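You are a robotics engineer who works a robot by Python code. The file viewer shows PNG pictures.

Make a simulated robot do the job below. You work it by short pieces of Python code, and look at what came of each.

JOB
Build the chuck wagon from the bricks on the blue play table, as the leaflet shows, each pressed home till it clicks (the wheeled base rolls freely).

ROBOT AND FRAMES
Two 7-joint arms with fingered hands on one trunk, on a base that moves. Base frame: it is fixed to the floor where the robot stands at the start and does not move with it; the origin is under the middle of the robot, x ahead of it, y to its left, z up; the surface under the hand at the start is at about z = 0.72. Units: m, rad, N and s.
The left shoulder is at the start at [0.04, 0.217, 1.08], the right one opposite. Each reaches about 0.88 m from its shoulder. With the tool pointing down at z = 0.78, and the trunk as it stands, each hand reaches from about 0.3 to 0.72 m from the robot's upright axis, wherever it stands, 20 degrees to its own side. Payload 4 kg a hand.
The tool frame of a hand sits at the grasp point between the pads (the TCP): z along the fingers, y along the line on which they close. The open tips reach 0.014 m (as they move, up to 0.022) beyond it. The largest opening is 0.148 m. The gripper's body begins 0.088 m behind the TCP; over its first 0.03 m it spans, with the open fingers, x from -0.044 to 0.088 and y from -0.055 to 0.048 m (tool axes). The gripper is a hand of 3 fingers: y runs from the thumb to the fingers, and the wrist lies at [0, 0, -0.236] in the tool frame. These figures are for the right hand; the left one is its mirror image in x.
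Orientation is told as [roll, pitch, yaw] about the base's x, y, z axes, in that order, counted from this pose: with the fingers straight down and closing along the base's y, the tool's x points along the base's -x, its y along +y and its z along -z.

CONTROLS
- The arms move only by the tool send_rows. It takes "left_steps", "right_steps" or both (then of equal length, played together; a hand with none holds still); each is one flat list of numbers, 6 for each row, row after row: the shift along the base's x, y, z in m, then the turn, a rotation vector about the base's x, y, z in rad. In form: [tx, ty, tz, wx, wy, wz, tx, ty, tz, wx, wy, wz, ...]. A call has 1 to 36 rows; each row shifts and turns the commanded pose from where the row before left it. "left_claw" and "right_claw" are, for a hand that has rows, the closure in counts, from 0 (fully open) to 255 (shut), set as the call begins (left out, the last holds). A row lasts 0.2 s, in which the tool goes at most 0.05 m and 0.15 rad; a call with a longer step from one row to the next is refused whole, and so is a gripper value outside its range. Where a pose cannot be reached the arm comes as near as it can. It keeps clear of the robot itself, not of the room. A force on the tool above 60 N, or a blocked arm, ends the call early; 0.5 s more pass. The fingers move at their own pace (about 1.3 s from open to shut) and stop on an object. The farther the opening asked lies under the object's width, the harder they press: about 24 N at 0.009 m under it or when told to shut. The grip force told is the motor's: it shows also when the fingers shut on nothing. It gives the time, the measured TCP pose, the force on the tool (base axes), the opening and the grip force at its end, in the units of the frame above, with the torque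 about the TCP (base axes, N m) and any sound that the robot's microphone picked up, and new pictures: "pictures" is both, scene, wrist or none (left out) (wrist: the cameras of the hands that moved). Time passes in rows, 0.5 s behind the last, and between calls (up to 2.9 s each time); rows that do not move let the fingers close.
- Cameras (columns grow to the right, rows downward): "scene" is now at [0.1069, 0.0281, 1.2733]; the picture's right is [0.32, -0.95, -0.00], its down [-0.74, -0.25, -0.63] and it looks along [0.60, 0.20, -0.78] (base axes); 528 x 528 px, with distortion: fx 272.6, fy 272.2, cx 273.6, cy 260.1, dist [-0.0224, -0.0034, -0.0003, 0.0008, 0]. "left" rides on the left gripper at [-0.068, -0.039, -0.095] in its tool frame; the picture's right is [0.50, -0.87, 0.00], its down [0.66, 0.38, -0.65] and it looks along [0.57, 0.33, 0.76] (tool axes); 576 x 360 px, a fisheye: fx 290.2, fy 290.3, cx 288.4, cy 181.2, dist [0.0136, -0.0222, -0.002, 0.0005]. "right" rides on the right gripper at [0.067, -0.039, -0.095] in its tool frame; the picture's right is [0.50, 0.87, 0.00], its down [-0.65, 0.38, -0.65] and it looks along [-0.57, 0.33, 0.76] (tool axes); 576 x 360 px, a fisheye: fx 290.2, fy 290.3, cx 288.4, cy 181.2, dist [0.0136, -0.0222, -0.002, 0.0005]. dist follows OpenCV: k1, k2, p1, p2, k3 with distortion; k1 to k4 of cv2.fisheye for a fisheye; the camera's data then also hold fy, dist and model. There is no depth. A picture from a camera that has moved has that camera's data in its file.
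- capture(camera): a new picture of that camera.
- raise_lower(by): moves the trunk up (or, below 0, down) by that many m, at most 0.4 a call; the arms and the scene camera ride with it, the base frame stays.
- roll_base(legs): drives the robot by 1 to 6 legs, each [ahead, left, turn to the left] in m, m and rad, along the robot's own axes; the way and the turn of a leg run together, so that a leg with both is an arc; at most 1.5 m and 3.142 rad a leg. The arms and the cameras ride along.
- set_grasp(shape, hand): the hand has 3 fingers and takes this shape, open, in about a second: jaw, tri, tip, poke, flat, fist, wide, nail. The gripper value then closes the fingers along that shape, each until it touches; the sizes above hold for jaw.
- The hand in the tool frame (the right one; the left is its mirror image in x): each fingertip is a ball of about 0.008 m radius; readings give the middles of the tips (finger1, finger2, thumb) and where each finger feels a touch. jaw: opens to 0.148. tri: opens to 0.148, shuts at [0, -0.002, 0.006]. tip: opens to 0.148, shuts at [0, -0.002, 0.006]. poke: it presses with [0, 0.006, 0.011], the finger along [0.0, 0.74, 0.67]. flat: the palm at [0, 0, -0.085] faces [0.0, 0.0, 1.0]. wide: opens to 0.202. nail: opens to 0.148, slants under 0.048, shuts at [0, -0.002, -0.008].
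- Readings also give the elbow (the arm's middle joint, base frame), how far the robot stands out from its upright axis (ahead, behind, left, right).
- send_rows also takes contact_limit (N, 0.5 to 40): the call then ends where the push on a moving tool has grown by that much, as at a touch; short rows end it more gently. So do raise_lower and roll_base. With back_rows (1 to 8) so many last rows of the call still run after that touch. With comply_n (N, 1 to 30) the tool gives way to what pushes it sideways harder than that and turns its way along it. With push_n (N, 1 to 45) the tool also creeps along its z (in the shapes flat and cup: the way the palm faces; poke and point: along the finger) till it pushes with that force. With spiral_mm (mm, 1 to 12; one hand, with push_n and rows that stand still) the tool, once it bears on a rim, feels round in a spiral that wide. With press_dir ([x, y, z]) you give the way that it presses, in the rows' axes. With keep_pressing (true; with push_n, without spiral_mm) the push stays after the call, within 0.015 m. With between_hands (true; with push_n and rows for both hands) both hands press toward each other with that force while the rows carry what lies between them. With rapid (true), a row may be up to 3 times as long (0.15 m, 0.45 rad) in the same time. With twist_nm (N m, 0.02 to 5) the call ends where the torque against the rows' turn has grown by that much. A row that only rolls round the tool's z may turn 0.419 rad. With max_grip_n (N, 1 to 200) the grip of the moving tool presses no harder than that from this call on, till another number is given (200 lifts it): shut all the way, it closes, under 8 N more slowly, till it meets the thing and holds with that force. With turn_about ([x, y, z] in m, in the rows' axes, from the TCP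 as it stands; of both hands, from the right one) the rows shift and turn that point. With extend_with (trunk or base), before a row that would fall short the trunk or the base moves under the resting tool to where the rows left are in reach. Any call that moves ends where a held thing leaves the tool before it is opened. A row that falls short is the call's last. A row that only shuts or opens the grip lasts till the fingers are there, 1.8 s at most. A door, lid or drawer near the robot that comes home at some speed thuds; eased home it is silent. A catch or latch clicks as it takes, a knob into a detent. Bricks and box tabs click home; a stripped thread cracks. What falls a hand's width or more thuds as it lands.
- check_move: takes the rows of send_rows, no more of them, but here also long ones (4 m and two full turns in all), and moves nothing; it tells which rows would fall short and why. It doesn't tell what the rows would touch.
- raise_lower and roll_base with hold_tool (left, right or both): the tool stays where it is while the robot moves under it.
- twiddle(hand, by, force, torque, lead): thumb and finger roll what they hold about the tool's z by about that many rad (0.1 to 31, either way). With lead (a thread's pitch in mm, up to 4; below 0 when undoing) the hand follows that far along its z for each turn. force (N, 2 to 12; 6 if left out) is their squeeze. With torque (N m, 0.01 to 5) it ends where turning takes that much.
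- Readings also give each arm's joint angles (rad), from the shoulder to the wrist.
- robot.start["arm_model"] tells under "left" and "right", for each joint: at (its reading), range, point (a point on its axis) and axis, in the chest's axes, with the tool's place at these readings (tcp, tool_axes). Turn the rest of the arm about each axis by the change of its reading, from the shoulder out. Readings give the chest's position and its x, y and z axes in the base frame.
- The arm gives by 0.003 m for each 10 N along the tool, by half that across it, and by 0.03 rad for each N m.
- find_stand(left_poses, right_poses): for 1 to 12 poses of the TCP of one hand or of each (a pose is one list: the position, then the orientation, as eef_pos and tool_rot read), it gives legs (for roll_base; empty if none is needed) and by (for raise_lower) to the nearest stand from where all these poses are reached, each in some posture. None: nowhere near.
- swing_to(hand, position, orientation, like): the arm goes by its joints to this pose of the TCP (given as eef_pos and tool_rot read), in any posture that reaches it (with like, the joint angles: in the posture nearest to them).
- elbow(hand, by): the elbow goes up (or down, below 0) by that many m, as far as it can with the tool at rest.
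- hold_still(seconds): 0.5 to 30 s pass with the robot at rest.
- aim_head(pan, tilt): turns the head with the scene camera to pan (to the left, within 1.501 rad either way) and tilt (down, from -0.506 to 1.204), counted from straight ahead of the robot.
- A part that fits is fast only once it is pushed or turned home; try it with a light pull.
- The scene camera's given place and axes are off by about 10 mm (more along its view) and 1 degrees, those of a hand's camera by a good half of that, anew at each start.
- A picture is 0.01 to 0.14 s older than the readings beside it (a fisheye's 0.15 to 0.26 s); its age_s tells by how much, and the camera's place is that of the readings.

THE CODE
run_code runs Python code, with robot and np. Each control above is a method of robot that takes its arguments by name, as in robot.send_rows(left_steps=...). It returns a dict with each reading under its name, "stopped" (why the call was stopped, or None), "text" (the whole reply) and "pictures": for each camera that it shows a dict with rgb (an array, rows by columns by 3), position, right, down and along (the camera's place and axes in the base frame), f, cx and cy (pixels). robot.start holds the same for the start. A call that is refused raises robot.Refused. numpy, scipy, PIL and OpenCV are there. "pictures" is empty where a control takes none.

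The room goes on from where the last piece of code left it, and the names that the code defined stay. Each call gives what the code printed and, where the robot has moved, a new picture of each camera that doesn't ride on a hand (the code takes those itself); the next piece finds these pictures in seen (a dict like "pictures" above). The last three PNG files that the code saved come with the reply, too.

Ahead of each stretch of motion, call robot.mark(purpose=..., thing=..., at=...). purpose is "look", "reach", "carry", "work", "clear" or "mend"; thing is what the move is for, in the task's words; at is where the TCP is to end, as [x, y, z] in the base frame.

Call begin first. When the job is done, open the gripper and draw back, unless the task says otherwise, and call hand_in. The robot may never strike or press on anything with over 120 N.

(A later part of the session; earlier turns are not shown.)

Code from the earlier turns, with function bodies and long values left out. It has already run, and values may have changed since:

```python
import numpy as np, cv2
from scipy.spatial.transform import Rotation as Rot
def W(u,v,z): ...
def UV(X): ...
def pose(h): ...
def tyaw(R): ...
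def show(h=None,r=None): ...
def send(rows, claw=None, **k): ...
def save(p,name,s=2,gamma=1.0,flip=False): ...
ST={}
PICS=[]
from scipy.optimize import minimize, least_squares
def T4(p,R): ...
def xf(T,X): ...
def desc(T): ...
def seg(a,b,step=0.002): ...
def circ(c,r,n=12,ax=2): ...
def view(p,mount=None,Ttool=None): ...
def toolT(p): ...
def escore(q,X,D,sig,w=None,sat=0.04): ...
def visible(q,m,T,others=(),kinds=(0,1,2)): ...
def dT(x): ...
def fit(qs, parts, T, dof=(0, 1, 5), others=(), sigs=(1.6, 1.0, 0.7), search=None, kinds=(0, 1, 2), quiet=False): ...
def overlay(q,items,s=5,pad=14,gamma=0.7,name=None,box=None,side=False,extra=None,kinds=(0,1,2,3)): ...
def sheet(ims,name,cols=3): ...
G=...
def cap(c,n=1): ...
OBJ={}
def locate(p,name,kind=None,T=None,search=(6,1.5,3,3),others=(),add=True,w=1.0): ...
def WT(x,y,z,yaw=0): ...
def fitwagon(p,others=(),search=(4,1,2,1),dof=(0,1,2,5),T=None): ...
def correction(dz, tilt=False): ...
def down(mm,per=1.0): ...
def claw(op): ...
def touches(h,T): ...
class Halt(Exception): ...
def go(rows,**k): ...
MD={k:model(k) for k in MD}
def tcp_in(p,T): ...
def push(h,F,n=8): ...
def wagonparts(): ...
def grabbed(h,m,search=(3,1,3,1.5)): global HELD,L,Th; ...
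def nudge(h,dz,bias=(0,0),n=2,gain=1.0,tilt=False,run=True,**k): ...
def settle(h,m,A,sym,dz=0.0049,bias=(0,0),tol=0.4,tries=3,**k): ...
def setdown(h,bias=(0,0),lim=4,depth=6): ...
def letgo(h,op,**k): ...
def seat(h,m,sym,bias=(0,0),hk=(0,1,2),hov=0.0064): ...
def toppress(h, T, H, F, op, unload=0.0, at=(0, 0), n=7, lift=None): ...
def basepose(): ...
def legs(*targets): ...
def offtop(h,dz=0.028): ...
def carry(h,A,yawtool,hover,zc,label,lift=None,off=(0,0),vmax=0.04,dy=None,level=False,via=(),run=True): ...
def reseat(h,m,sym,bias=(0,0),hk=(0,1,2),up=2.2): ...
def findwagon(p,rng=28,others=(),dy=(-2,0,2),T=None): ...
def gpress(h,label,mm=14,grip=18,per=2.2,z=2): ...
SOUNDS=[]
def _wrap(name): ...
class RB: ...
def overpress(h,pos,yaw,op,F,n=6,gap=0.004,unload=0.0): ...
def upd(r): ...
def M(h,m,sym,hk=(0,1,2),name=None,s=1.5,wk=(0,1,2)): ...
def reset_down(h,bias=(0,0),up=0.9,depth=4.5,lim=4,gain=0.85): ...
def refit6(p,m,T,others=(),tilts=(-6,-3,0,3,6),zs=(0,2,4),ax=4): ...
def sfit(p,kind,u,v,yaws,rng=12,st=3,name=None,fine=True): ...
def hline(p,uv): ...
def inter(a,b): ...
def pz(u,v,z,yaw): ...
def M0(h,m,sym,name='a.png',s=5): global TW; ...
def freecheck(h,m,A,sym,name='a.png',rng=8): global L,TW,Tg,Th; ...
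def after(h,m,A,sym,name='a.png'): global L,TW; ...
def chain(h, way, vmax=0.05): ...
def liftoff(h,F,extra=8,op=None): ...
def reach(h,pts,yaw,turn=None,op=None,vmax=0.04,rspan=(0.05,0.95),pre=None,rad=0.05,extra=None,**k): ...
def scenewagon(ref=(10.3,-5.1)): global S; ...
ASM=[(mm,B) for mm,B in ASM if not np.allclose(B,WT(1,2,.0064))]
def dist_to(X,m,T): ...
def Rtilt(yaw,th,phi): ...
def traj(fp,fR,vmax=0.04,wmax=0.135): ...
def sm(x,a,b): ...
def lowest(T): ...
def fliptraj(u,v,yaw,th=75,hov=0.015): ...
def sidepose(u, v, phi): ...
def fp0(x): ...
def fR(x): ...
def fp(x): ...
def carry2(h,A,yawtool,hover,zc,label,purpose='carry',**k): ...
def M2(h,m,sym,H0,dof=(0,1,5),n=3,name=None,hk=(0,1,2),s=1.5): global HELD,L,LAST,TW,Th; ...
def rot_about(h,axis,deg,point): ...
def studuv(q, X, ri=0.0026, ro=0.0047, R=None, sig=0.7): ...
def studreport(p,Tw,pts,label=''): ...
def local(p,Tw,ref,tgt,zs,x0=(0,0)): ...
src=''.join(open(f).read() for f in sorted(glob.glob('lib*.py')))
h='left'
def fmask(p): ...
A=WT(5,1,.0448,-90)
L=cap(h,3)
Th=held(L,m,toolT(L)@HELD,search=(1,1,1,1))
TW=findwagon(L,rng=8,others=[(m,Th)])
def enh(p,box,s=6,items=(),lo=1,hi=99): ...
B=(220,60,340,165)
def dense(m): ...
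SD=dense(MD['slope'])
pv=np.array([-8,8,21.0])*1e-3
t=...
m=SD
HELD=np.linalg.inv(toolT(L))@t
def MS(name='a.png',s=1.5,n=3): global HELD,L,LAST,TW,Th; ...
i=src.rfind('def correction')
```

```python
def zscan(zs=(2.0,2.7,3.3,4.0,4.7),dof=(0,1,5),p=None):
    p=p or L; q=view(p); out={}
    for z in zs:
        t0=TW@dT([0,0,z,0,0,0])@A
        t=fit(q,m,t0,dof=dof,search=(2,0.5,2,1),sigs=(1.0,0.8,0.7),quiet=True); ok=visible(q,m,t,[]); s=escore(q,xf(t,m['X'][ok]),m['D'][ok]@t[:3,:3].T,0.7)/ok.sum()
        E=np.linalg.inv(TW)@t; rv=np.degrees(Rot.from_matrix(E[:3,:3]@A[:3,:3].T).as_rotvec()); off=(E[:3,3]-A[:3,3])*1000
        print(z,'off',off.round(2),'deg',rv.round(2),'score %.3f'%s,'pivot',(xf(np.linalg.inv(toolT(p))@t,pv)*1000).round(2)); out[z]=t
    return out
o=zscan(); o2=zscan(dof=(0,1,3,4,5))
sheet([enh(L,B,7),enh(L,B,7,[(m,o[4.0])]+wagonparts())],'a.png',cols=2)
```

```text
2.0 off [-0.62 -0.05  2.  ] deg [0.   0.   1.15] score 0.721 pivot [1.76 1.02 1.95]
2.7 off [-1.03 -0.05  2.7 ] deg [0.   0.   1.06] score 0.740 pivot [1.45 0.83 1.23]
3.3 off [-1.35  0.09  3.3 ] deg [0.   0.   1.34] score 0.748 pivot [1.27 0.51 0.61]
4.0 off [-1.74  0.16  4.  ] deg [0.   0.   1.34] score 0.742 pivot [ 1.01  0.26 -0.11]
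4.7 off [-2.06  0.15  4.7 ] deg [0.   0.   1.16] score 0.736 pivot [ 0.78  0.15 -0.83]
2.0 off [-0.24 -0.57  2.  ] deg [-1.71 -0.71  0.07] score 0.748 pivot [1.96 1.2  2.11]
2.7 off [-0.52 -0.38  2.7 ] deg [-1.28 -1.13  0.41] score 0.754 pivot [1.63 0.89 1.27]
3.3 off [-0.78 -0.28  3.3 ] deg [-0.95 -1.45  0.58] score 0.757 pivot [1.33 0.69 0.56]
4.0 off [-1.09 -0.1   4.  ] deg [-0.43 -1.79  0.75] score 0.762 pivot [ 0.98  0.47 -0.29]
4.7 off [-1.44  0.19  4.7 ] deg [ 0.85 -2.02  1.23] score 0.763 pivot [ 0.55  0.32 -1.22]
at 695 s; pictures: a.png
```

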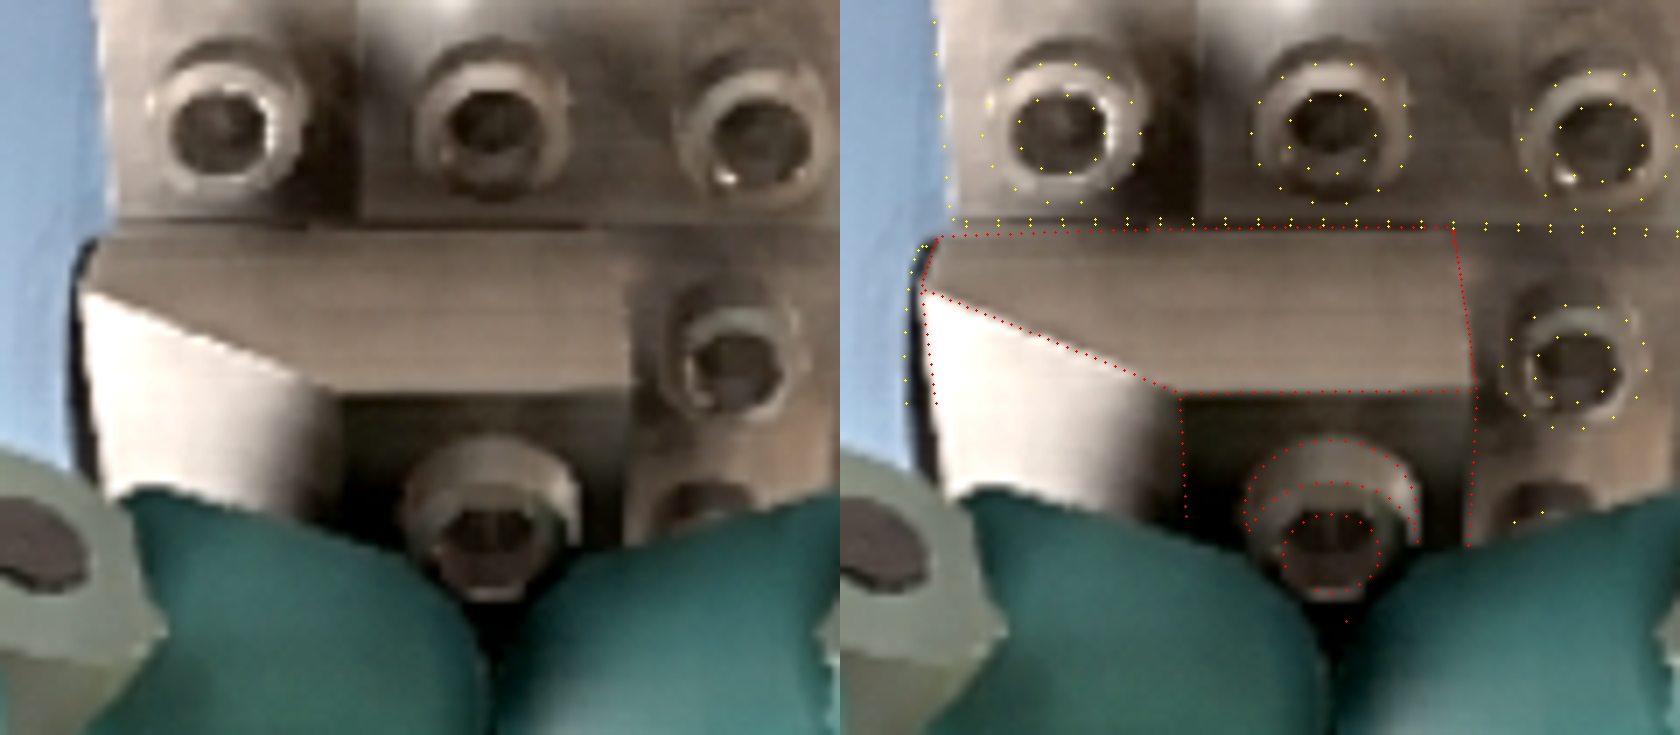

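```python
PV0=np.array([0.9,0.25,-0.2])
def fitp(q,m,T,Tt,p0=None,w=(16,16,16),sigs=(1.2,0.8,0.7),others=()):
    p0=PV0 if p0 is None else p0; Ti=np.linalg.inv(Tt); P=T4(pv,np.eye(3)); Pi=np.linalg.inv(P)
    for sig in sigs:
        ok=visible(q,m,T,others); X=m['X'][ok]; D=m['D'][ok]
        def f(x):
            t=T@P@dT(x*[.5,.5,.5,1,1,1])@Pi; return -escore(q,xf(t,X),D@t[:3,:3].T,sig)+(np.array(w)*(xf(Ti@t,pv)*1000-p0)**2).sum()
        r=minimize(f,np.zeros(6),method='Nelder-Mead',options=dict(initial_simplex=np.r_[np.zeros((1,6)),np.eye(6)*sig*0.8],xatol=0.01,fatol=0.01,maxiter=2000)); T=T@P@dT(r.x*[.5,.5,.5,1,1,1])@Pi
    print('slope score %.3f n %d'%(escore(q,xf(T,X),D@T[:3,:3].T,sig)/len(X),len(X))); return T
def MS(name='a.png',s=1.5,n=3,new=True):
    global TW,HELD,LAST,L,Th
    if new: L=cap(h,n)
    p=L; Tt=toolT(p); q=view(p)
    Th=fitp(q,m,Tt@HELD,Tt); HELD=np.linalg.inv(Tt)@Th; o=[(m,Th)]
    t=fit(q,ASM,TW,search=(s,0.75,0.5,0.5),sigs=(1.3,0.9),others=o,quiet=True); TW=fit(q,ASM,t,dof=(0,1,2,5),sigs=(0.9,0.7),others=o)
    Tg=TW@A; E=np.linalg.inv(TW)@Th
    rv=np.degrees(Rot.from_matrix(E[:3,:3]@A[:3,:3].T).as_rotvec()); off=(E[:3,3]-A[:3,3])*1000
    print('OFF mm',off.round(2),'deg',rv.round(2),'| pivot',(xf(HELD,pv)*1000).round(2))
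    if name: enh(L,(200,0,380,170),5,[(m,Th)]+wagonparts()).save(name)
    LAST=dict(p=p,Tt=Tt,Th=Th,Tg=Tg,off=off,rv=rv); return LAST
MS(None,new=False)
c=correction(0.0); c[2]=0; print(c)
go({h:np.r_[[[0,0,0.0024,0,0,0]],[c]]}); MS()
```

```text
slope score 0.759 n 230
fit base [ 446.97 -148.05  751.41    0.      0.    -87.82] n 460 score 0.652
OFF mm [-1.15 -0.    3.97] deg [-0.13 -1.56  1.09] | pivot [ 0.97  0.42 -0.28]
[ 0.0003 -0.0013  0.      0.      0.     -0.0191]
slope score 0.784 n 230
fit base [ 446.85 -148.97  751.21    0.      0.    -87.6 ] n 461 score 0.666
OFF mm [-1.34 -1.05  6.7 ] deg [0.78 2.13 4.17] | pivot [ 1.05  0.26 -0.28]
at 696 s; pictures: scene, a.png
```

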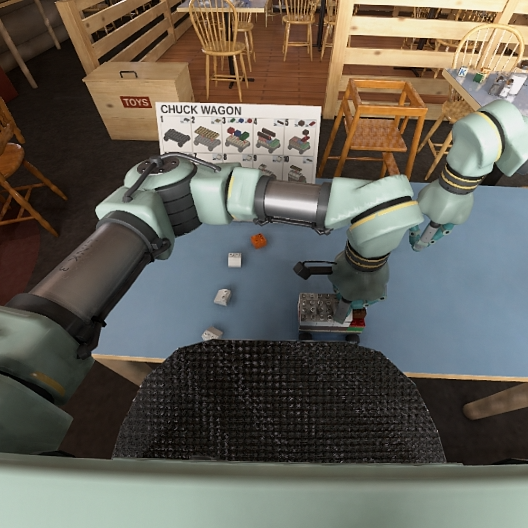

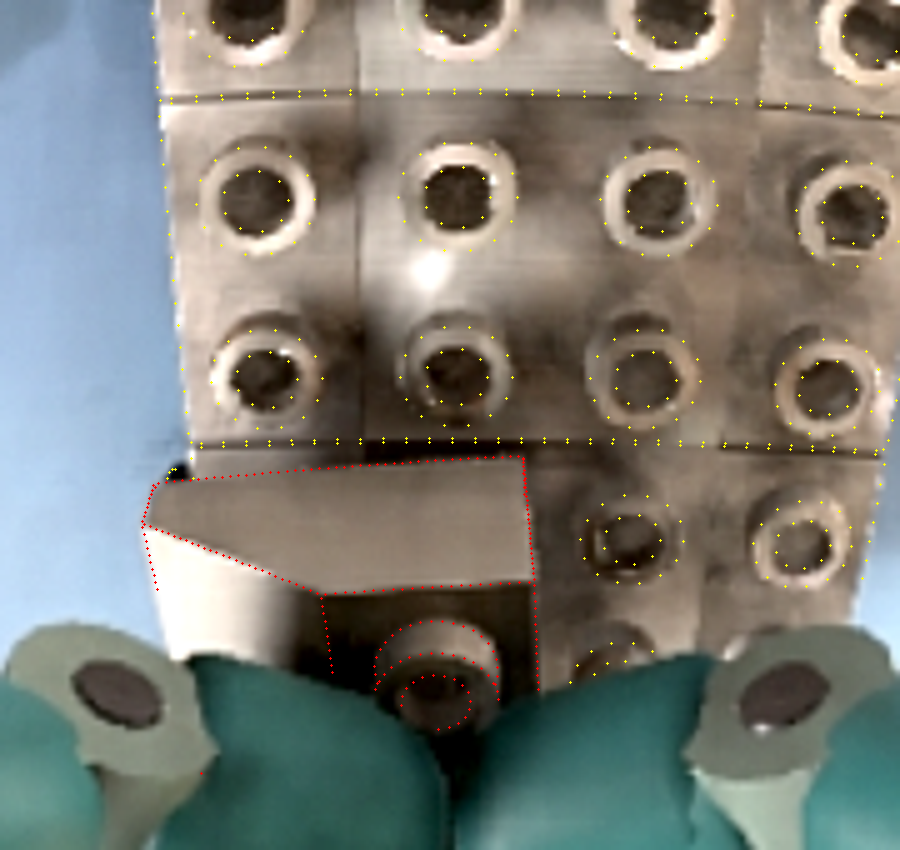

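```python
nudge(h,0.0058,bias=(0,0),n=2,tilt=True); MS()
```

```text
slope score 0.775 n 225
fit base [ 446.43 -148.64  753.31    0.      0.    -88.5 ] n 446 score 0.689
OFF mm [0.35 0.76 5.59] deg [-0.15  0.39  0.81] | pivot [ 1.04  0.28 -0.3 ]
at 697 s; pictures: scene, a.png
```

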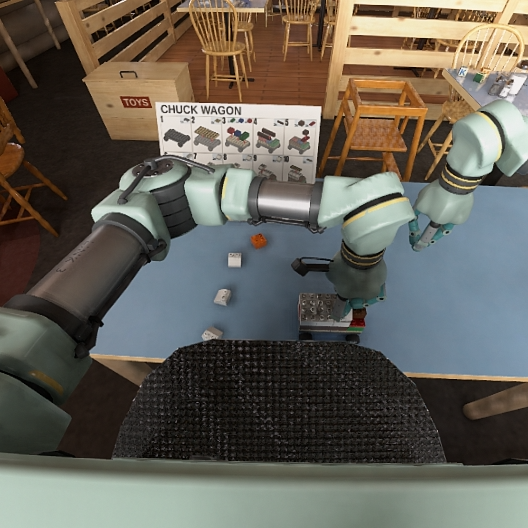

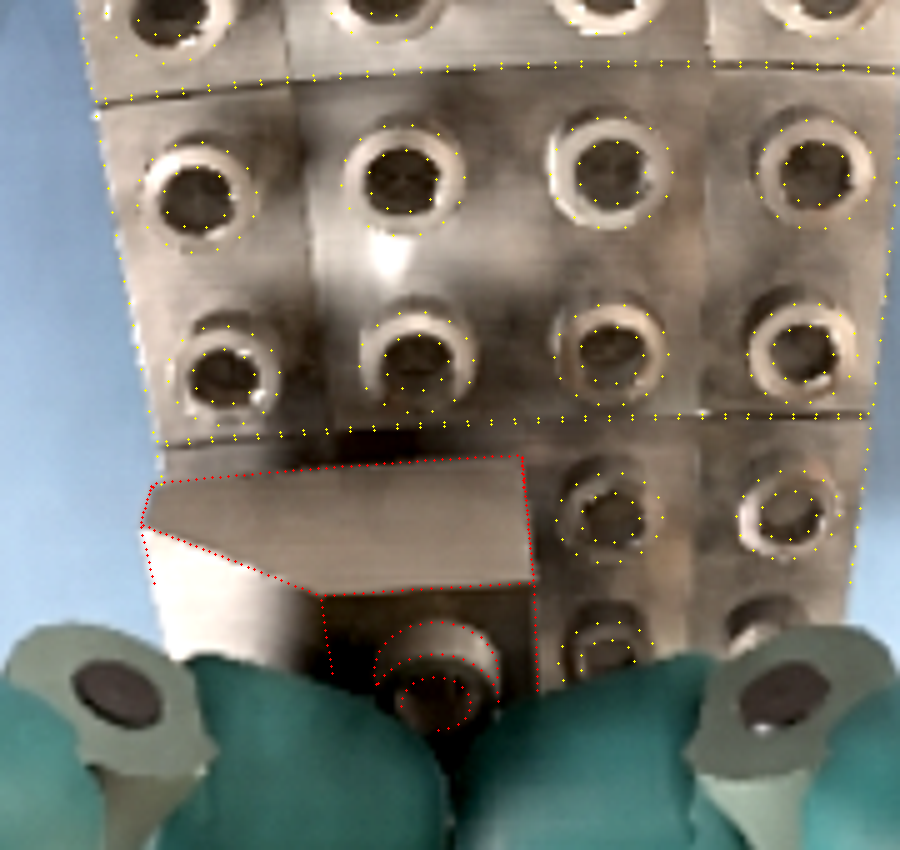

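```python
t6=fit(view(L),ASM,TW,dof=range(6),sigs=(0.9,0.7),others=[(m,Th)]); E=np.linalg.inv(t6)@Th; print('6dof off',((E[:3,3]-A[:3,3])*1000).round(2),np.degrees(Rot.from_matrix(E[:3,:3]@A[:3,:3].T).as_rotvec()).round(2))
setdown(h,bias=(0.3,0.1),lim=3,depth=6.5); MS(); touches(h,HELD); o=zscan(zs=(2.5,3.2,4.0))
```

```text
fit base [ 446.47 -148.14  753.43    0.09    0.49  -88.45] n 447 score 0.689
6dof off [0.41 0.77 5.63] [-0.25 -0.1   0.76]
STOPPED stopped in row 8 (left hand): the force on the tool changed by as much as was asked; the commanded pose now lies on the row's line, as far along as the tool got
left uvz [ 0.4382 -0.1704  0.8211] rpy [  2.92   4.47 117.87] F [-0.2, -1.1, 0.9] T [0.02, 0.02, 0.02] open 0.0034 grip 12.8 j [1.41, -0.065, -1.508, 1.789, -2.354, 1.93, 1.646]
    tips [[-0.0082, 0.0051, -0.0099], [0.0088, 0.0057, -0.0074], [-0.0001, -0.0089, -0.0082]] {'left_touch': [[-0.003, 0.0029, -0.0003], [0.0035, 0.0034, -0.001], [-0.0003, -0.004, -0.0007]]}
t 699.4 stopped stopped in row 8 (left hand): the force on the tool changed by as much as was asked; the commanded pose now lies on the row's line, as far along as the tool got
slope score 0.746 n 227
fit base [ 446.3  -147.56  751.7     0.      0.    -87.5 ] n 441 score 0.640
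OFF mm [ 0.27 -0.15  3.59] deg [-0.68  1.48 -0.39] | pivot [ 1.1   0.41 -0.33]
   tip [ 0.3  0.6 29.8] touch [-4.   5.4 20.7]
   tip [-6.5 16.3 29.1] touch [-6.3 11.4 22.1]
   tip [-15.9   2.   28.2] touch [-11.4   4.8  21. ]
2.5 off [ 1.56 -0.12  2.5 ] deg [ 0.    0.   -0.64] score 0.664 pivot [1.64 0.93 0.53]
3.2 off [ 1.1  -0.11  3.2 ] deg [ 0.   0.  -0.7] score 0.696 pivot [ 1.29  0.77 -0.21]
4.0 off [ 0.59 -0.    4.  ] deg [ 0.    0.   -0.55] score 0.724 pivot [ 0.93  0.47 -1.06]
at 699 s; pictures: scene, a.png
```

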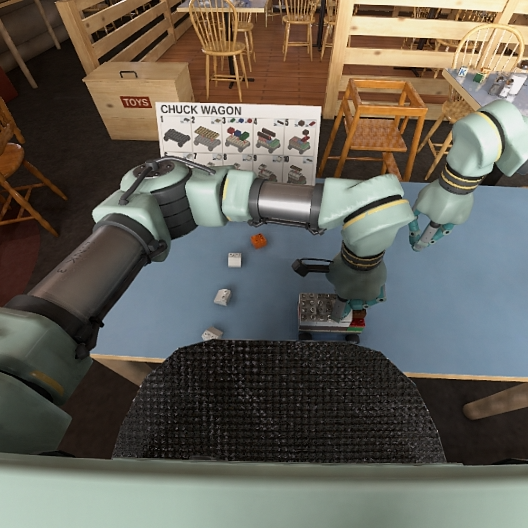

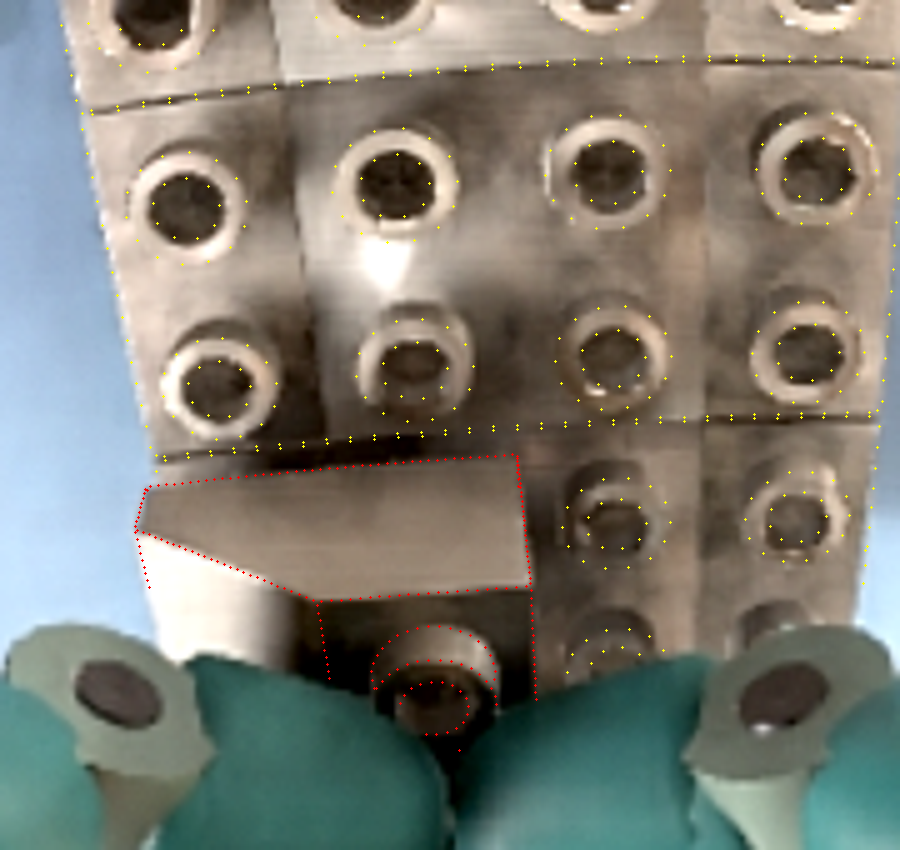

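```python
robot.mark(purpose='work',thing='white slope brick',at=(pose(h)[0]-[0,0,0.003]).tolist())
d=TW[:3,:3]@np.array([-0.4,0.1,0])*1e-3
r=send({h:np.r_[[np.r_[d+[0,0,-0.001],0,0,0]],down(2.5,1.3),np.zeros((1,6))]}); show(h,r); print(r.get('heard'))
PV0=np.array([0.9,0.3,-0.9]); MS(); touches(h,HELD); o=zscan(zs=(2.0,2.6,3.2,4.0),dof=(0,1,3,4,5))
```

```text
left uvz [ 0.4384 -0.1705  0.8206] rpy [  2.92   4.53 117.87] F [1.3, 0.5, 4.5] T [0.06, 0.0, 0.01] open 0.0036 grip 14.2 j [1.41, -0.065, -1.508, 1.789, -2.356, 1.929, 1.646]
    tips [[-0.0082, 0.0051, -0.0099], [0.0088, 0.0057, -0.0074], [-0.0002, -0.0093, -0.0093]] {'left_touch': [[-0.003, 0.0032, -0.0012], [0.0041, 0.0035, -0.0011], [0.0004, -0.0042, -0.0009]]}
t 700.3 stopped None
None
slope score 0.772 n 220
fit base [ 446.03 -147.39  751.49    0.      0.    -87.49] n 442 score 0.659
OFF mm [ 0.22 -0.08  3.8 ] deg [-1.1   1.76 -0.47] | pivot [ 0.91  0.29 -0.86]
   tip [ 0.4  0.8 29.1] touch [-3.7  5.7 21. ]
   tip [-6.5 16.6 28.6] touch [-6.5 12.2 21.8]
   tip [-16.1   1.8  28.8] touch [-11.8   5.6  20.8]
2.0 off [ 0.94 -0.61  2.01] deg [-2.84  3.11 -1.23] score 0.761 pivot [1.9  0.76 1.52]
2.6 off [ 0.74 -0.39  2.6 ] deg [-1.54  2.45 -0.9 ] score 0.761 pivot [1.46 0.77 0.59]
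3.2 off [ 0.48 -0.21  3.2 ] deg [-1.24  2.09 -0.65] score 0.766 pivot [ 1.19  0.52 -0.15]
4.0 off [ 0.13 -0.08  4.  ] deg [-1.2   1.67 -0.5 ] score 0.769 pivot [ 0.84  0.22 -1.06]
at 700 s; pictures: scene, a.png
```

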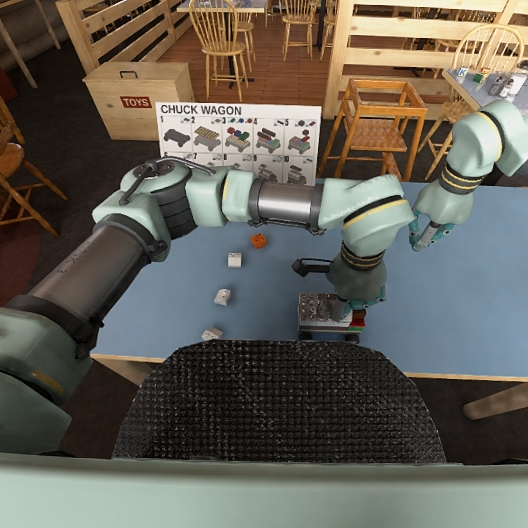

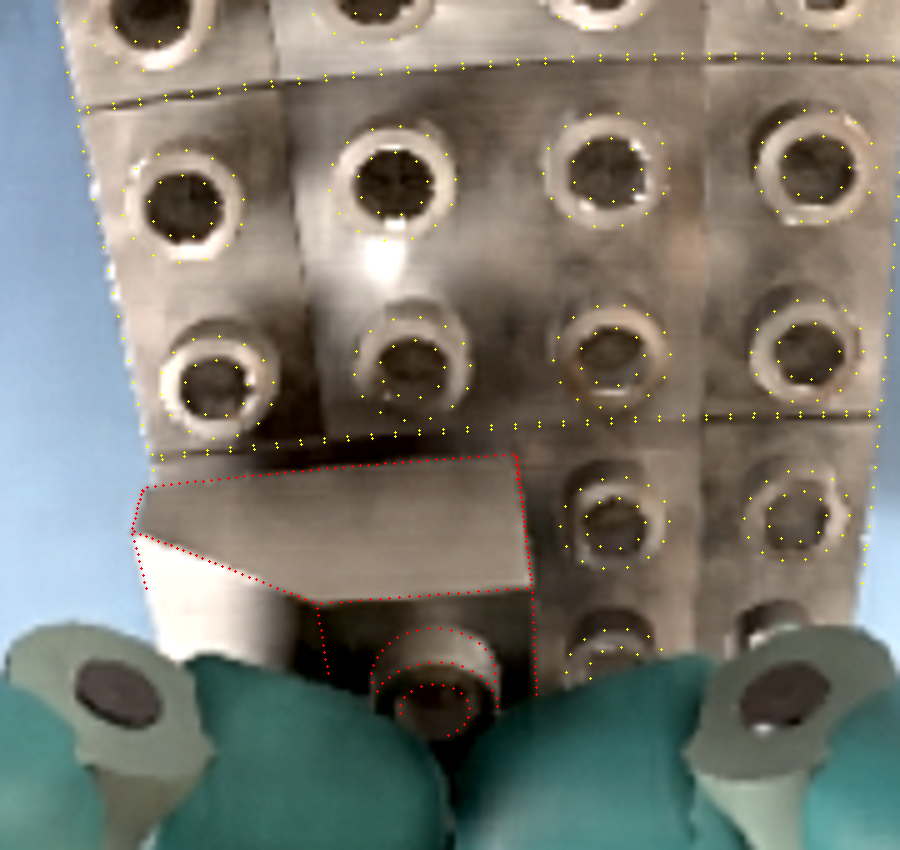

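```python
r=push(h,24,6)
L=cap(h,3); Tt=toolT(L); TW=fitwagon(L,others=[(m,Tt@HELD)],search=(3,1,1,1)); Th=fit(view(L),m,Tt@HELD,dof=range(6),sigs=(1.6,1.1,0.8,0.7)); E=np.linalg.inv(TW)@Th
print('off',((E[:3,3]-A[:3,3])*1000).round(2),np.degrees(Rot.from_matrix(E[:3,:3]@A[:3,:3].T).as_rotvec()).round(2)); touches(h,np.linalg.inv(Tt)@Th)
enh(L,(200,0,380,170),5,[(m,Th)]+wagonparts()).save('a.png')
```

```text
left uvz [ 0.4391 -0.1744  0.816 ] rpy [  2.86   4.81 117.75] F [0.9, 0.4, 22.5] T [-0.01, -0.03, 0.0] open 0.006 grip 13.5 j [1.401, -0.066, -1.513, 1.782, -2.361, 1.918, 1.644]
    tips [[-0.0086, 0.0052, -0.0099], [0.009, 0.0056, -0.0081], [0.0, -0.009, -0.0099]] {'left_touch': [[-0.0037, 0.003, -0.0021], [0.0043, 0.003, -0.0025], [0.0007, -0.0047, -0.0022]]}
t 701.7 stopped None
HEARD None
fit base [ 446.16 -150.    750.42    0.      0.    -87.92] n 435 score 0.618
fit slope [ 430.88 -166.83  796.83   -5.63    0.05 -177.92] n 219 score 0.811
off [0.26 0.12 1.61] [0.05 5.63 0.  ]
   tip [ 0.2 -0.4 28. ] touch [-3.9  4.5 21. ]
   tip [-7.1 15.7 29.3] touch [-7.3 11.5 22.8]
   tip [-16.4   1.2  28.2] touch [-12.7   5.1  21.1]
at 702 s; pictures: scene, a.png
```

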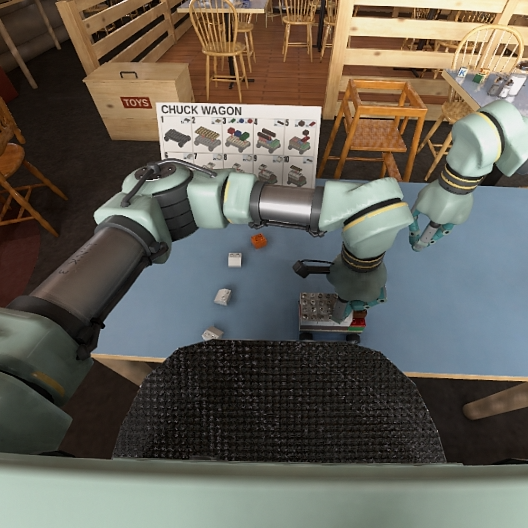

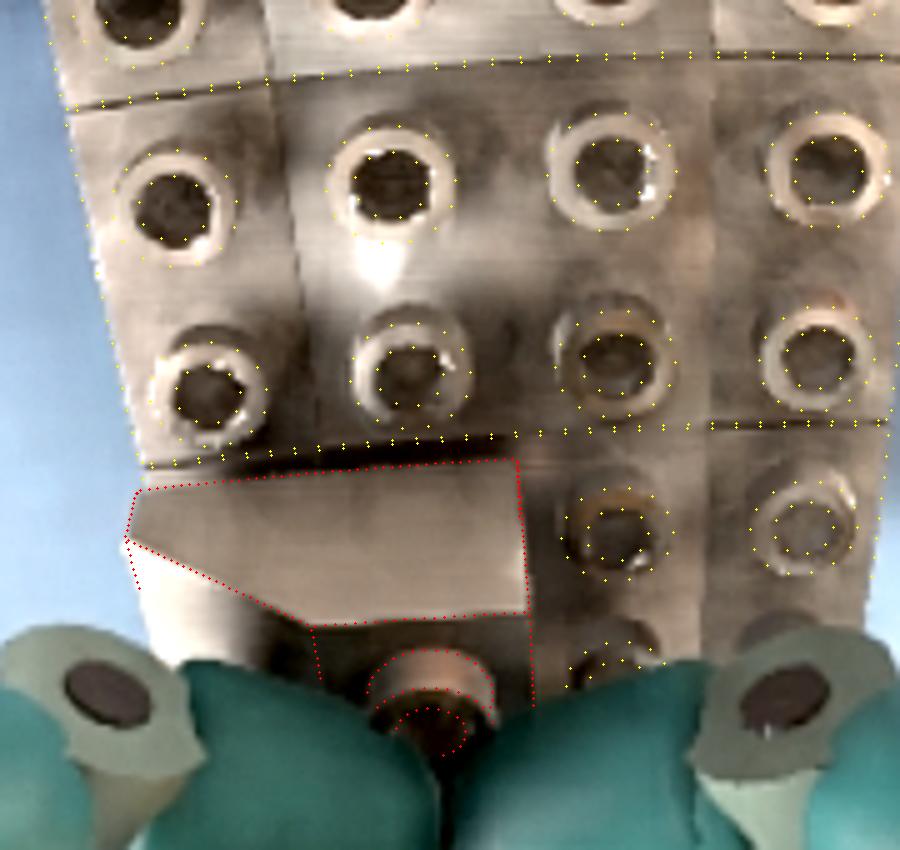

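```python
def look2(name='a.png'):
    global L,TW,Th
    L=cap(h,3); Tt=toolT(L); TW=fitwagon(L,others=[(m,Th)],search=(4,1,1,1)); Th=fit(view(L),m,TW@A@dT([0,0,1,0,0,0]),dof=range(6),search=(2,1,1,1),sigs=(1.6,1.1,0.8,0.7)); E=np.linalg.inv(TW)@Th
    print('off',((E[:3,3]-A[:3,3])*1000).round(2),np.degrees(Rot.from_matrix(E[:3,:3]@A[:3,:3].T).as_rotvec()).round(2)); touches(h,np.linalg.inv(Tt)@Th)
    enh(L,(200,0,380,170),5,[(m,Th)]+wagonparts()).save(name)
r=push(h,42,6); look2()
```

```text
## heard click
left uvz [ 0.4396 -0.1748  0.814 ] rpy [  2.81   5.16 117.7 ] F [1.3, 0.0, 41.8] T [0.01, 0.09, -0.03] open 0.0093 grip 14.0 j [1.395, -0.068, -1.517, 1.775, -2.367, 1.908, 1.644]
    tips [[-0.0089, 0.0062, -0.0112], [0.0096, 0.0053, -0.0102], [-0.0002, -0.0094, -0.0106]] {'left_touch': [[-0.0053, 0.0035, -0.0034], [0.0052, 0.0037, -0.0042], [0.0002, -0.0031, -0.0042]], 'heard': 'click'}
t 703.2 stopped None
HEARD click
fit base [ 446.73 -153.    751.33    0.      0.    -87.53] n 416 score 0.606
fit slope [ 431.41 -169.27  795.52   -2.4     0.22 -177.22] n 249 score 0.724
off [-0.41 -0.01 -0.61] [0.22 2.4  0.31]
   tip [ 0.9 -0.5 28.7] touch [-2.9  2.7 21.3]
   tip [-7.6 15.9 30. ] touch [-7.2 12.1 23.4]
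   tip [-16.9   0.9  28.2] touch [-11.3   4.8  22.3]
at 703 s; pictures: scene, a.png
```

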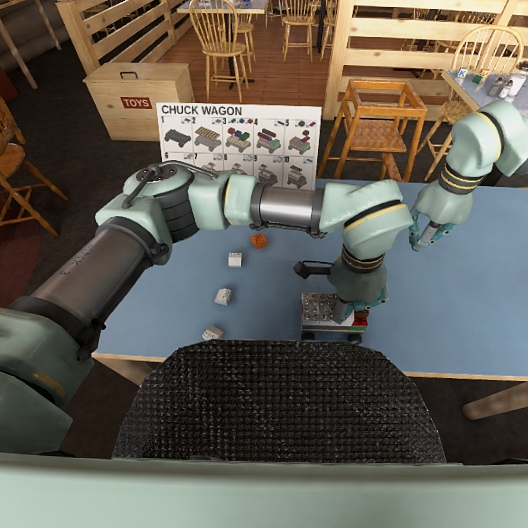

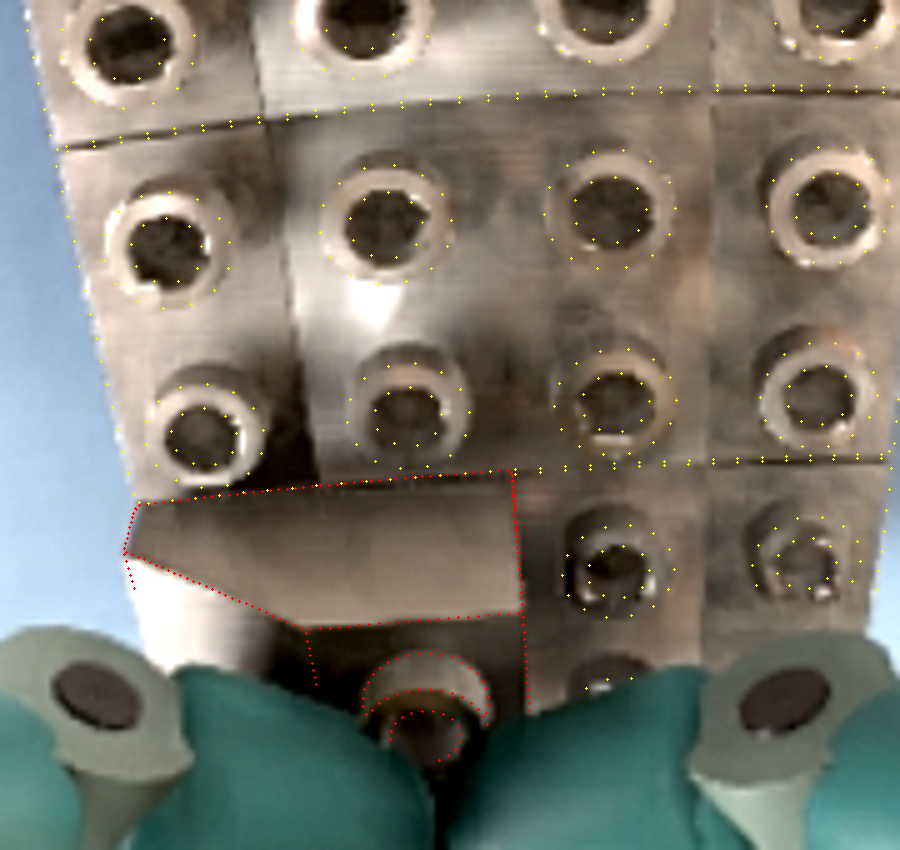

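```python
def unstud(h,label,up=18):
    robot.mark(purpose='clear',thing=label,at=(pose(h)[0]+[0,0,0.025]).tolist())
    r=send({h:np.zeros((5,6))},push_n=2); show(h,r)
    F=ST[h+'_wrist_force'][2]
    if F>7: raise Halt('still loaded')
    r=go({h:np.array([[0,0,(0.35*max(F,0)+0.6)*1e-3,0,0,0]])},claw={h:claw(0.011)},max_grip_n=14); show(h,r)
    if ST[h+'_opening']<0.008: raise Halt('not open')
    r=go({h:down(-up,7)}); show(h,r)
    if any(t is not None for t in (ST.get(h+'_touch') or [])): raise Halt('touch')
ASM.append((MD['slope'],A))
unstud(h,'white slope brick')
L=cap(h,2); TW=findwagon(L,rng=12); overlay(view(L),wagonparts(),s=3,name='a.png'); print(SOUNDS[-2:])
```

```text
left uvz [ 0.4392 -0.1716  0.8162] rpy [  2.86   4.7  117.7 ] F [-1.1, 0.0, 5.2] T [-0.01, 0.0, -0.02] open 0.0042 grip 14.2 j [1.403, -0.061, -1.513, 1.791, -2.358, 1.918, 1.648]
    tips [[-0.0081, 0.0054, -0.0088], [0.0088, 0.0051, -0.008], [0.0003, -0.0091, -0.009]] {'left_touch': [[-0.002, 0.004, -0.0024], [0.0054, 0.0027, -0.0026], [0.0003, -0.0044, -0.002]]}
t 704.4 stopped None
left uvz [ 0.4385 -0.1722  0.8174] rpy [  2.92   4.58 117.7 ] F [-0.8, 0.5, 0.3] T [0.0, 0.0, -0.03] open 0.01 grip 0.0 j [1.408, -0.061, -1.511, 1.792, -2.354, 1.922, 1.648]
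    tips [[-0.0108, 0.0066, -0.008], [0.0118, 0.0068, -0.0083], [-0.0002, -0.0122, -0.0084]] {}
t 705.3 stopped None
left uvz [ 0.4384 -0.1711  0.8357] rpy [  2.92   4.76 117.7 ] F [0.0, -1.0, 0.5] T [-0.02, 0.03, -0.03] open 0.0107 grip 0.0 j [1.438, -0.063, -1.489, 1.799, -2.33, 1.943, 1.646]
    tips [[-0.0108, 0.0066, -0.008], [0.0118, 0.0068, -0.0083], [-0.0004, -0.0142, -0.0078]] {}
t 706.4 stopped None
fit base [ 446.54 -148.71  753.19    0.      0.    -87.84] n 598 score 0.729
[(665.4, 'click'), (703.2, 'click')]
at 706 s; pictures: scene, a.png
```

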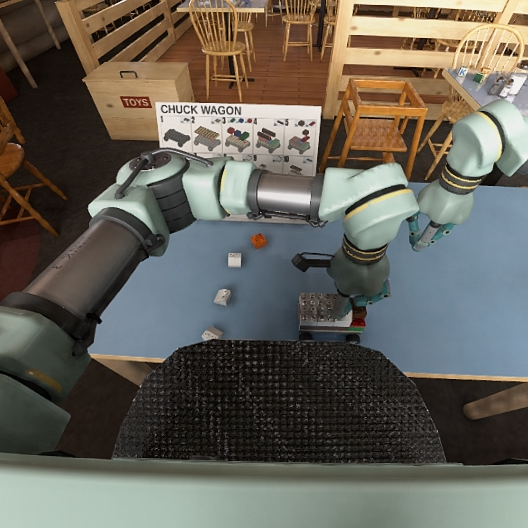

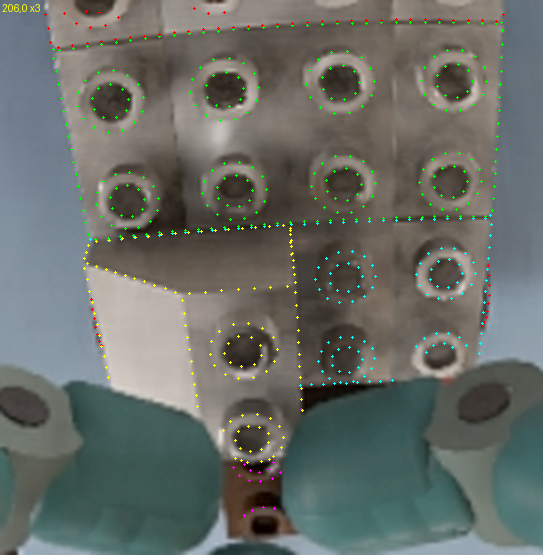

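```python
def sgrip(h,T,sy): return desc(T)[5]-75*np.sign(sy)+(30 if h=='left' else -210)
T5=OBJ['s5'][1]; tgt=xf(T5,[-0.008,-0.008,0.085]); yw=sgrip('left',T5,-8); print(UV(tgt),yw)
robot.mark(purpose='reach',thing='white slope brick',at=tgt.tolist())
p0=pose('left')[0]
r=reach('left',[p0+[0,0,0.012],W(0.45,0.1,0.85),tgt],yw,turn=-144,op=0.034)
h='right'; r=upd(robot.set_grasp(shape='nail',hand='right')); show(h,r)
OBJ['s6']=(SD,OBJ['s6'][1]); m=SD; L=cap(h,2); Tp=locate(L,'s6',search=(10,2,6,3)); overlay(view(L),[(m,Tp)],s=5,name='a.png'); save(L,'b.png')
```

```text
[0.4613 0.4076 0.8047] -25.75999999999999
turn -143 rows 22
{'left': 'every row is in reach'}
left uvz [0.4609 0.4076 0.8041] rpy [ -0.     0.06 -25.83] F [-0.7, -0.2, -0.2] T [-0.01, 0.0, -0.02] open 0.0336 grip 0.0 j [1.836, 1.309, -2.047, 1.895, -2.053, 1.597, -1.979]
    tips [[-0.0208, 0.0122, -0.0083], [0.0224, 0.0128, -0.0076], [-0.0003, -0.0262, -0.008]] {}
t 712.1 stopped None
right uvz [ 0.5867 -0.3298  0.848 ] rpy [ -0.06  -0.11 124.69] F [-0.2, 0.1, 0.3] T [0.01, 0.02, 0.01] open 0.1388 grip 0.0 j [1.527, 0.922, -1.506, 1.766, -2.231, 1.957, -0.349]
    tips [[0.066, 0.0381, 0.0089], [-0.0663, 0.0378, 0.0082], [-0.0005, -0.0766, 0.0082]] {}
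t 713.0 stopped None
285 s6 [ 566.43 -264.03  718.12    0.      0.   -175.99] (np.float64(0.81), 543)
at 713 s; pictures: scene, a.png, b.png
```

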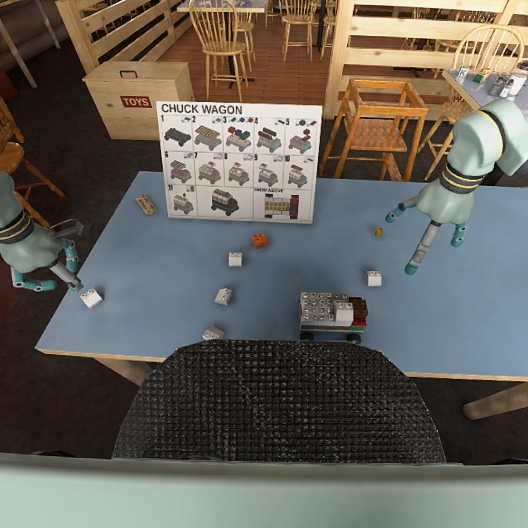

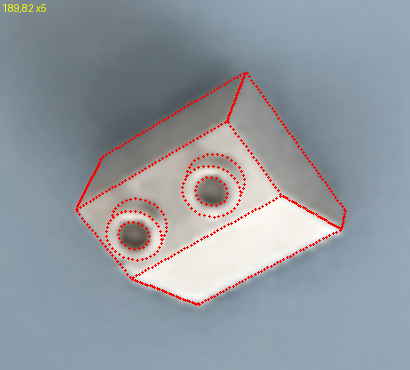

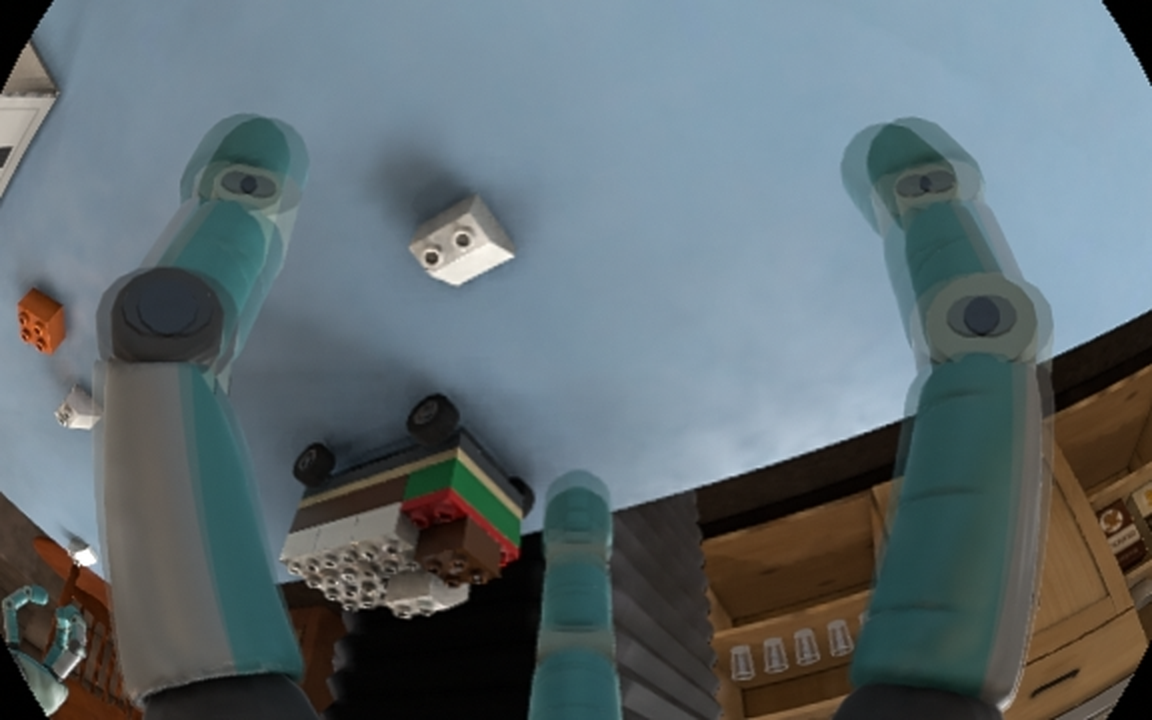

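```python
BX=(200,50,380,200)
def overstud(h,sy,label='white slope brick',turn=None):
    global L,Tp,pv
    pv=np.array([-8,sy,21.0])*1e-3; Tp[2,3]=0.7193; off=np.array([-8,sy,27.0])
    robot.mark(purpose='reach',thing=label,at=xf(Tp,[-0.008,sy*1e-3,0.0195]).tolist())
    reach(h,[xf(Tp,(off+[0,0,30])*1e-3),xf(Tp,off*1e-3)],sgrip(h,Tp,sy),turn=turn,op=0.009,rspan=(0,0.85),max_grip_n=14)
    L=cap(h,3); t=fit(view(L),m,Tp,search=(3,1,2,1),sigs=(1.2,0.8),quiet=True); Tp=fit(view(L),m,t,dof=(0,1,2,5),sigs=(0.9,0.7)); print('tcp',tcp_in(L,Tp).round(2))
    overlay(view(L),[(m,Tp)],s=4,name='a.png',box=BX)
def onstud(h,sy):
    global L,Tp
    t=tcp_in(L,Tp); e=t[:2]-[-8,sy*0.975]; c=np.r_[-Tp[:3,:3]@np.r_[e,0]*1e-3,0,0,np.radians((sgrip(h,Tp,sy)-tyaw(toolT(L)[:3,:3])+180)%360-180)]
    r=send({h:np.r_[[c+[0,0,-0.0008,0,0,0]],down(t[2]-17.5,0.9)]},contact_limit=2); show(h,r)
    L=cap(h,3); t=fit(view(L),m,Tp,search=(1,1,0,1),sigs=(1.1,0.8),quiet=True); Tp=fit(view(L),m,t,dof=(0,1,2,5),sigs=(0.9,0.7)); t=tcp_in(L,Tp); print('tcp',t.round(2))
    touches(h,np.linalg.inv(toolT(L))@Tp); overlay(view(L),[(m,Tp)],s=4,name='a.png',box=BX)
    return t[2]<21 and np.linalg.norm(t[:2]-[-8,sy])<1.6
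def pickstud(h,label,at):
    global L,Th,HELD,PV0
    r=go({h:np.array([[0,0,0.0003,0,0,0],[0,0,0,0,0,0]])},claw={h:255},max_grip_n=14); show(h,r)
    L=cap(h,2); H0=np.linalg.inv(toolT(L))@fit(view(L),m,Tp,dof=(0,1,2,5),search=(1,1,2,1),sigs=(1.1,0.8,0.7)); print('pivot on the table',(xf(H0,pv)*1000).round(2)); touches(h,H0)
    if sum(t is not None for t in (ST.get(h+'_touch') or []))<3: raise Halt('grip')
    robot.mark(purpose='carry',thing=label,at=list(at))
    r=go({h:down(-16,6)}); show(h,r)
    L=cap(h,3); Th=fit(view(L),m,toolT(L)@H0,dof=range(6),sigs=(1.4,0.9,0.7)); HELD=np.linalg.inv(toolT(L))@Th; PV0=xf(HELD,pv)*1000; print('pivot',PV0.round(2)); touches(h,HELD)
    overlay(view(L),[(m,Th)],s=4,name='b.png',box=BX)
overstud(h,-8)
```

```text
turn -76 rows 13
{'right': 'every row is in reach'}
right uvz [ 0.5754 -0.2562  0.7466] rpy [-0.11  0.34 48.83] F [0.1, 0.2, -0.2] T [-0.02, -0.01, 0.01] open 0.0088 grip 0.0 j [1.164, 0.747, -1.3, 1.785, -2.517, 1.984, 1.108]
    tips [[0.0112, 0.0059, -0.0079], [-0.0105, 0.0069, -0.008], [-0.0004, -0.0141, -0.0085]] {}
t 717.3 stopped None
fit slope [ 567.73 -265.04  719.09    0.      0.   -176.37] n 324 score 0.723
tcp [-8.55 -8.29 27.81]
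at 717 s; pictures: scene, a.png
```

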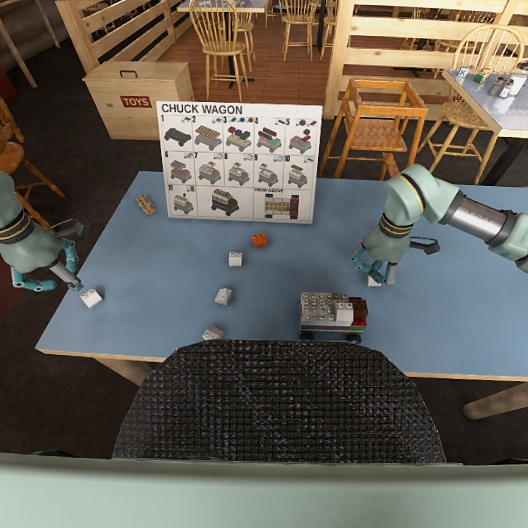

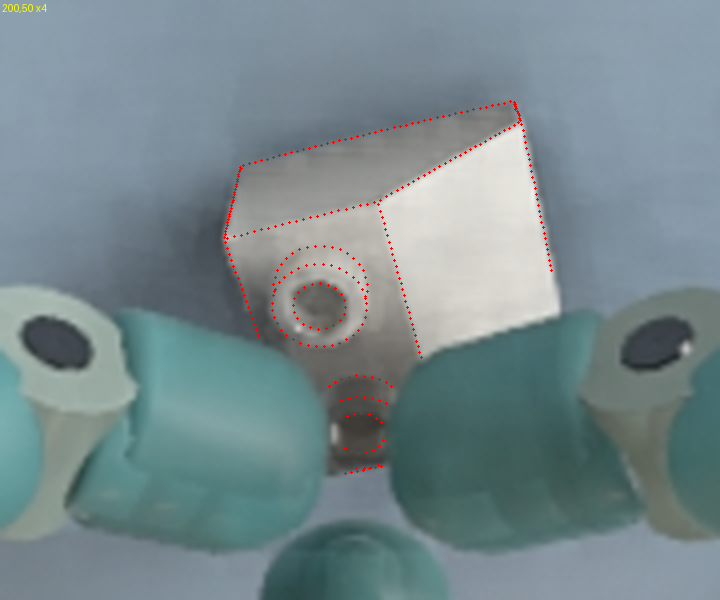

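```python
A=WT(5,3,.0448,90); SYM=360
if onstud(h,-8): pickstud(h,'white slope brick',xf(TW@A,pv))
```

```text
STOPPED stopped in row 13 (right hand): the force on the tool changed by as much as was asked; the commanded pose now lies on the row's line, as far along as the tool got
right uvz [ 0.5742 -0.2579  0.739 ] rpy [-0.11  0.34 48.83] F [-0.3, 0.5, -0.3] T [0.01, 0.0, 0.0] open 0.0094 grip 0.1 j [1.145, 0.749, -1.3, 1.78, -2.522, 1.967, 1.11]
    tips [[0.0112, 0.0059, -0.0079], [-0.0105, 0.0069, -0.008], [-0.0004, -0.0141, -0.0085]] {'right_touch': [None, [-0.0067, 0.0018, -0.0002], None]}
t 720.3 stopped stopped in row 13 (right hand): the force on the tool changed by as much as was asked; the commanded pose now lies on the row's line, as far along as the tool got
fit slope [ 566.56 -264.84  720.33    0.      0.   -176.9 ] n 247 score 0.744
tcp [-8.32 -7.16 18.42]
   tip [ 3.7 -3.3 26.4] touch None
   tip [-10.7 -19.5  26.4] touch [-11.7 -13.2  18.6]
   tip [-18.7   2.3  26.9] touch None
right uvz [ 0.5738 -0.2564  0.7397] rpy [-0.11  0.34 48.83] F [-0.5, -0.3, 2.0] T [0.02, 0.02, 0.03] open 0.0044 grip 8.4 j [1.148, 0.749, -1.3, 1.78, -2.522, 1.969, 1.11]
    tips [[0.0092, 0.0053, -0.0079], [-0.009, 0.0044, -0.0087], [0.0001, -0.0089, -0.0082]] {'right_touch': [[0.0042, 0.0029, -0.0022], [-0.0043, 0.003, -0.0025], [-0.0001, -0.0042, -0.0014]]}
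t 721.4 stopped None
fit slope [ 566.09 -264.82  720.05    0.      0.   -177.11] n 234 score 0.732
pivot on the table [-0.3   0.61 -1.16]
   tip [ 2.  -4.5 27.8] touch [-3.2 -6.4 22.1]
   tip [-11.3 -16.9  28.5] touch [ -9.1 -12.5  22.3]
   tip [-14.6  -1.1  28. ] touch [-11.3  -4.5  21.2]
right uvz [ 0.5744 -0.2576  0.7553] rpy [-0.11  0.34 48.83] F [0.3, 0.0, -0.5] T [0.03, -0.02, 0.01] open 0.0045 grip 13.9 j [1.196, 0.759, -1.299, 1.805, -2.501, 2.012, 1.101]
    tips [[0.0092, 0.0053, -0.0079], [-0.009, 0.0044, -0.0087], [0.0004, -0.0083, -0.0092]] {'right_touch': [[0.0038, 0.0029, -0.0009], [-0.0038, 0.0036, -0.0017], [-0.0007, -0.0043, -0.0019]]}
t 722.5 stopped None
fit slope [ 566.51 -265.87  734.7    -0.06   -0.28 -176.22] n 233 score 0.829
pivot [-0.36  0.83 -1.16]
   tip [ 1.9 -4.4 27.7] touch [-3.6 -6.5 20.7]
   tip [-11.6 -16.7  28.5] touch [ -8.5 -12.4  21.5]
   tip [-13.9  -1.1  29.1] touch [-11.9  -4.6  21.8]
at 723 s; pictures: scene, a.png, b.png
```

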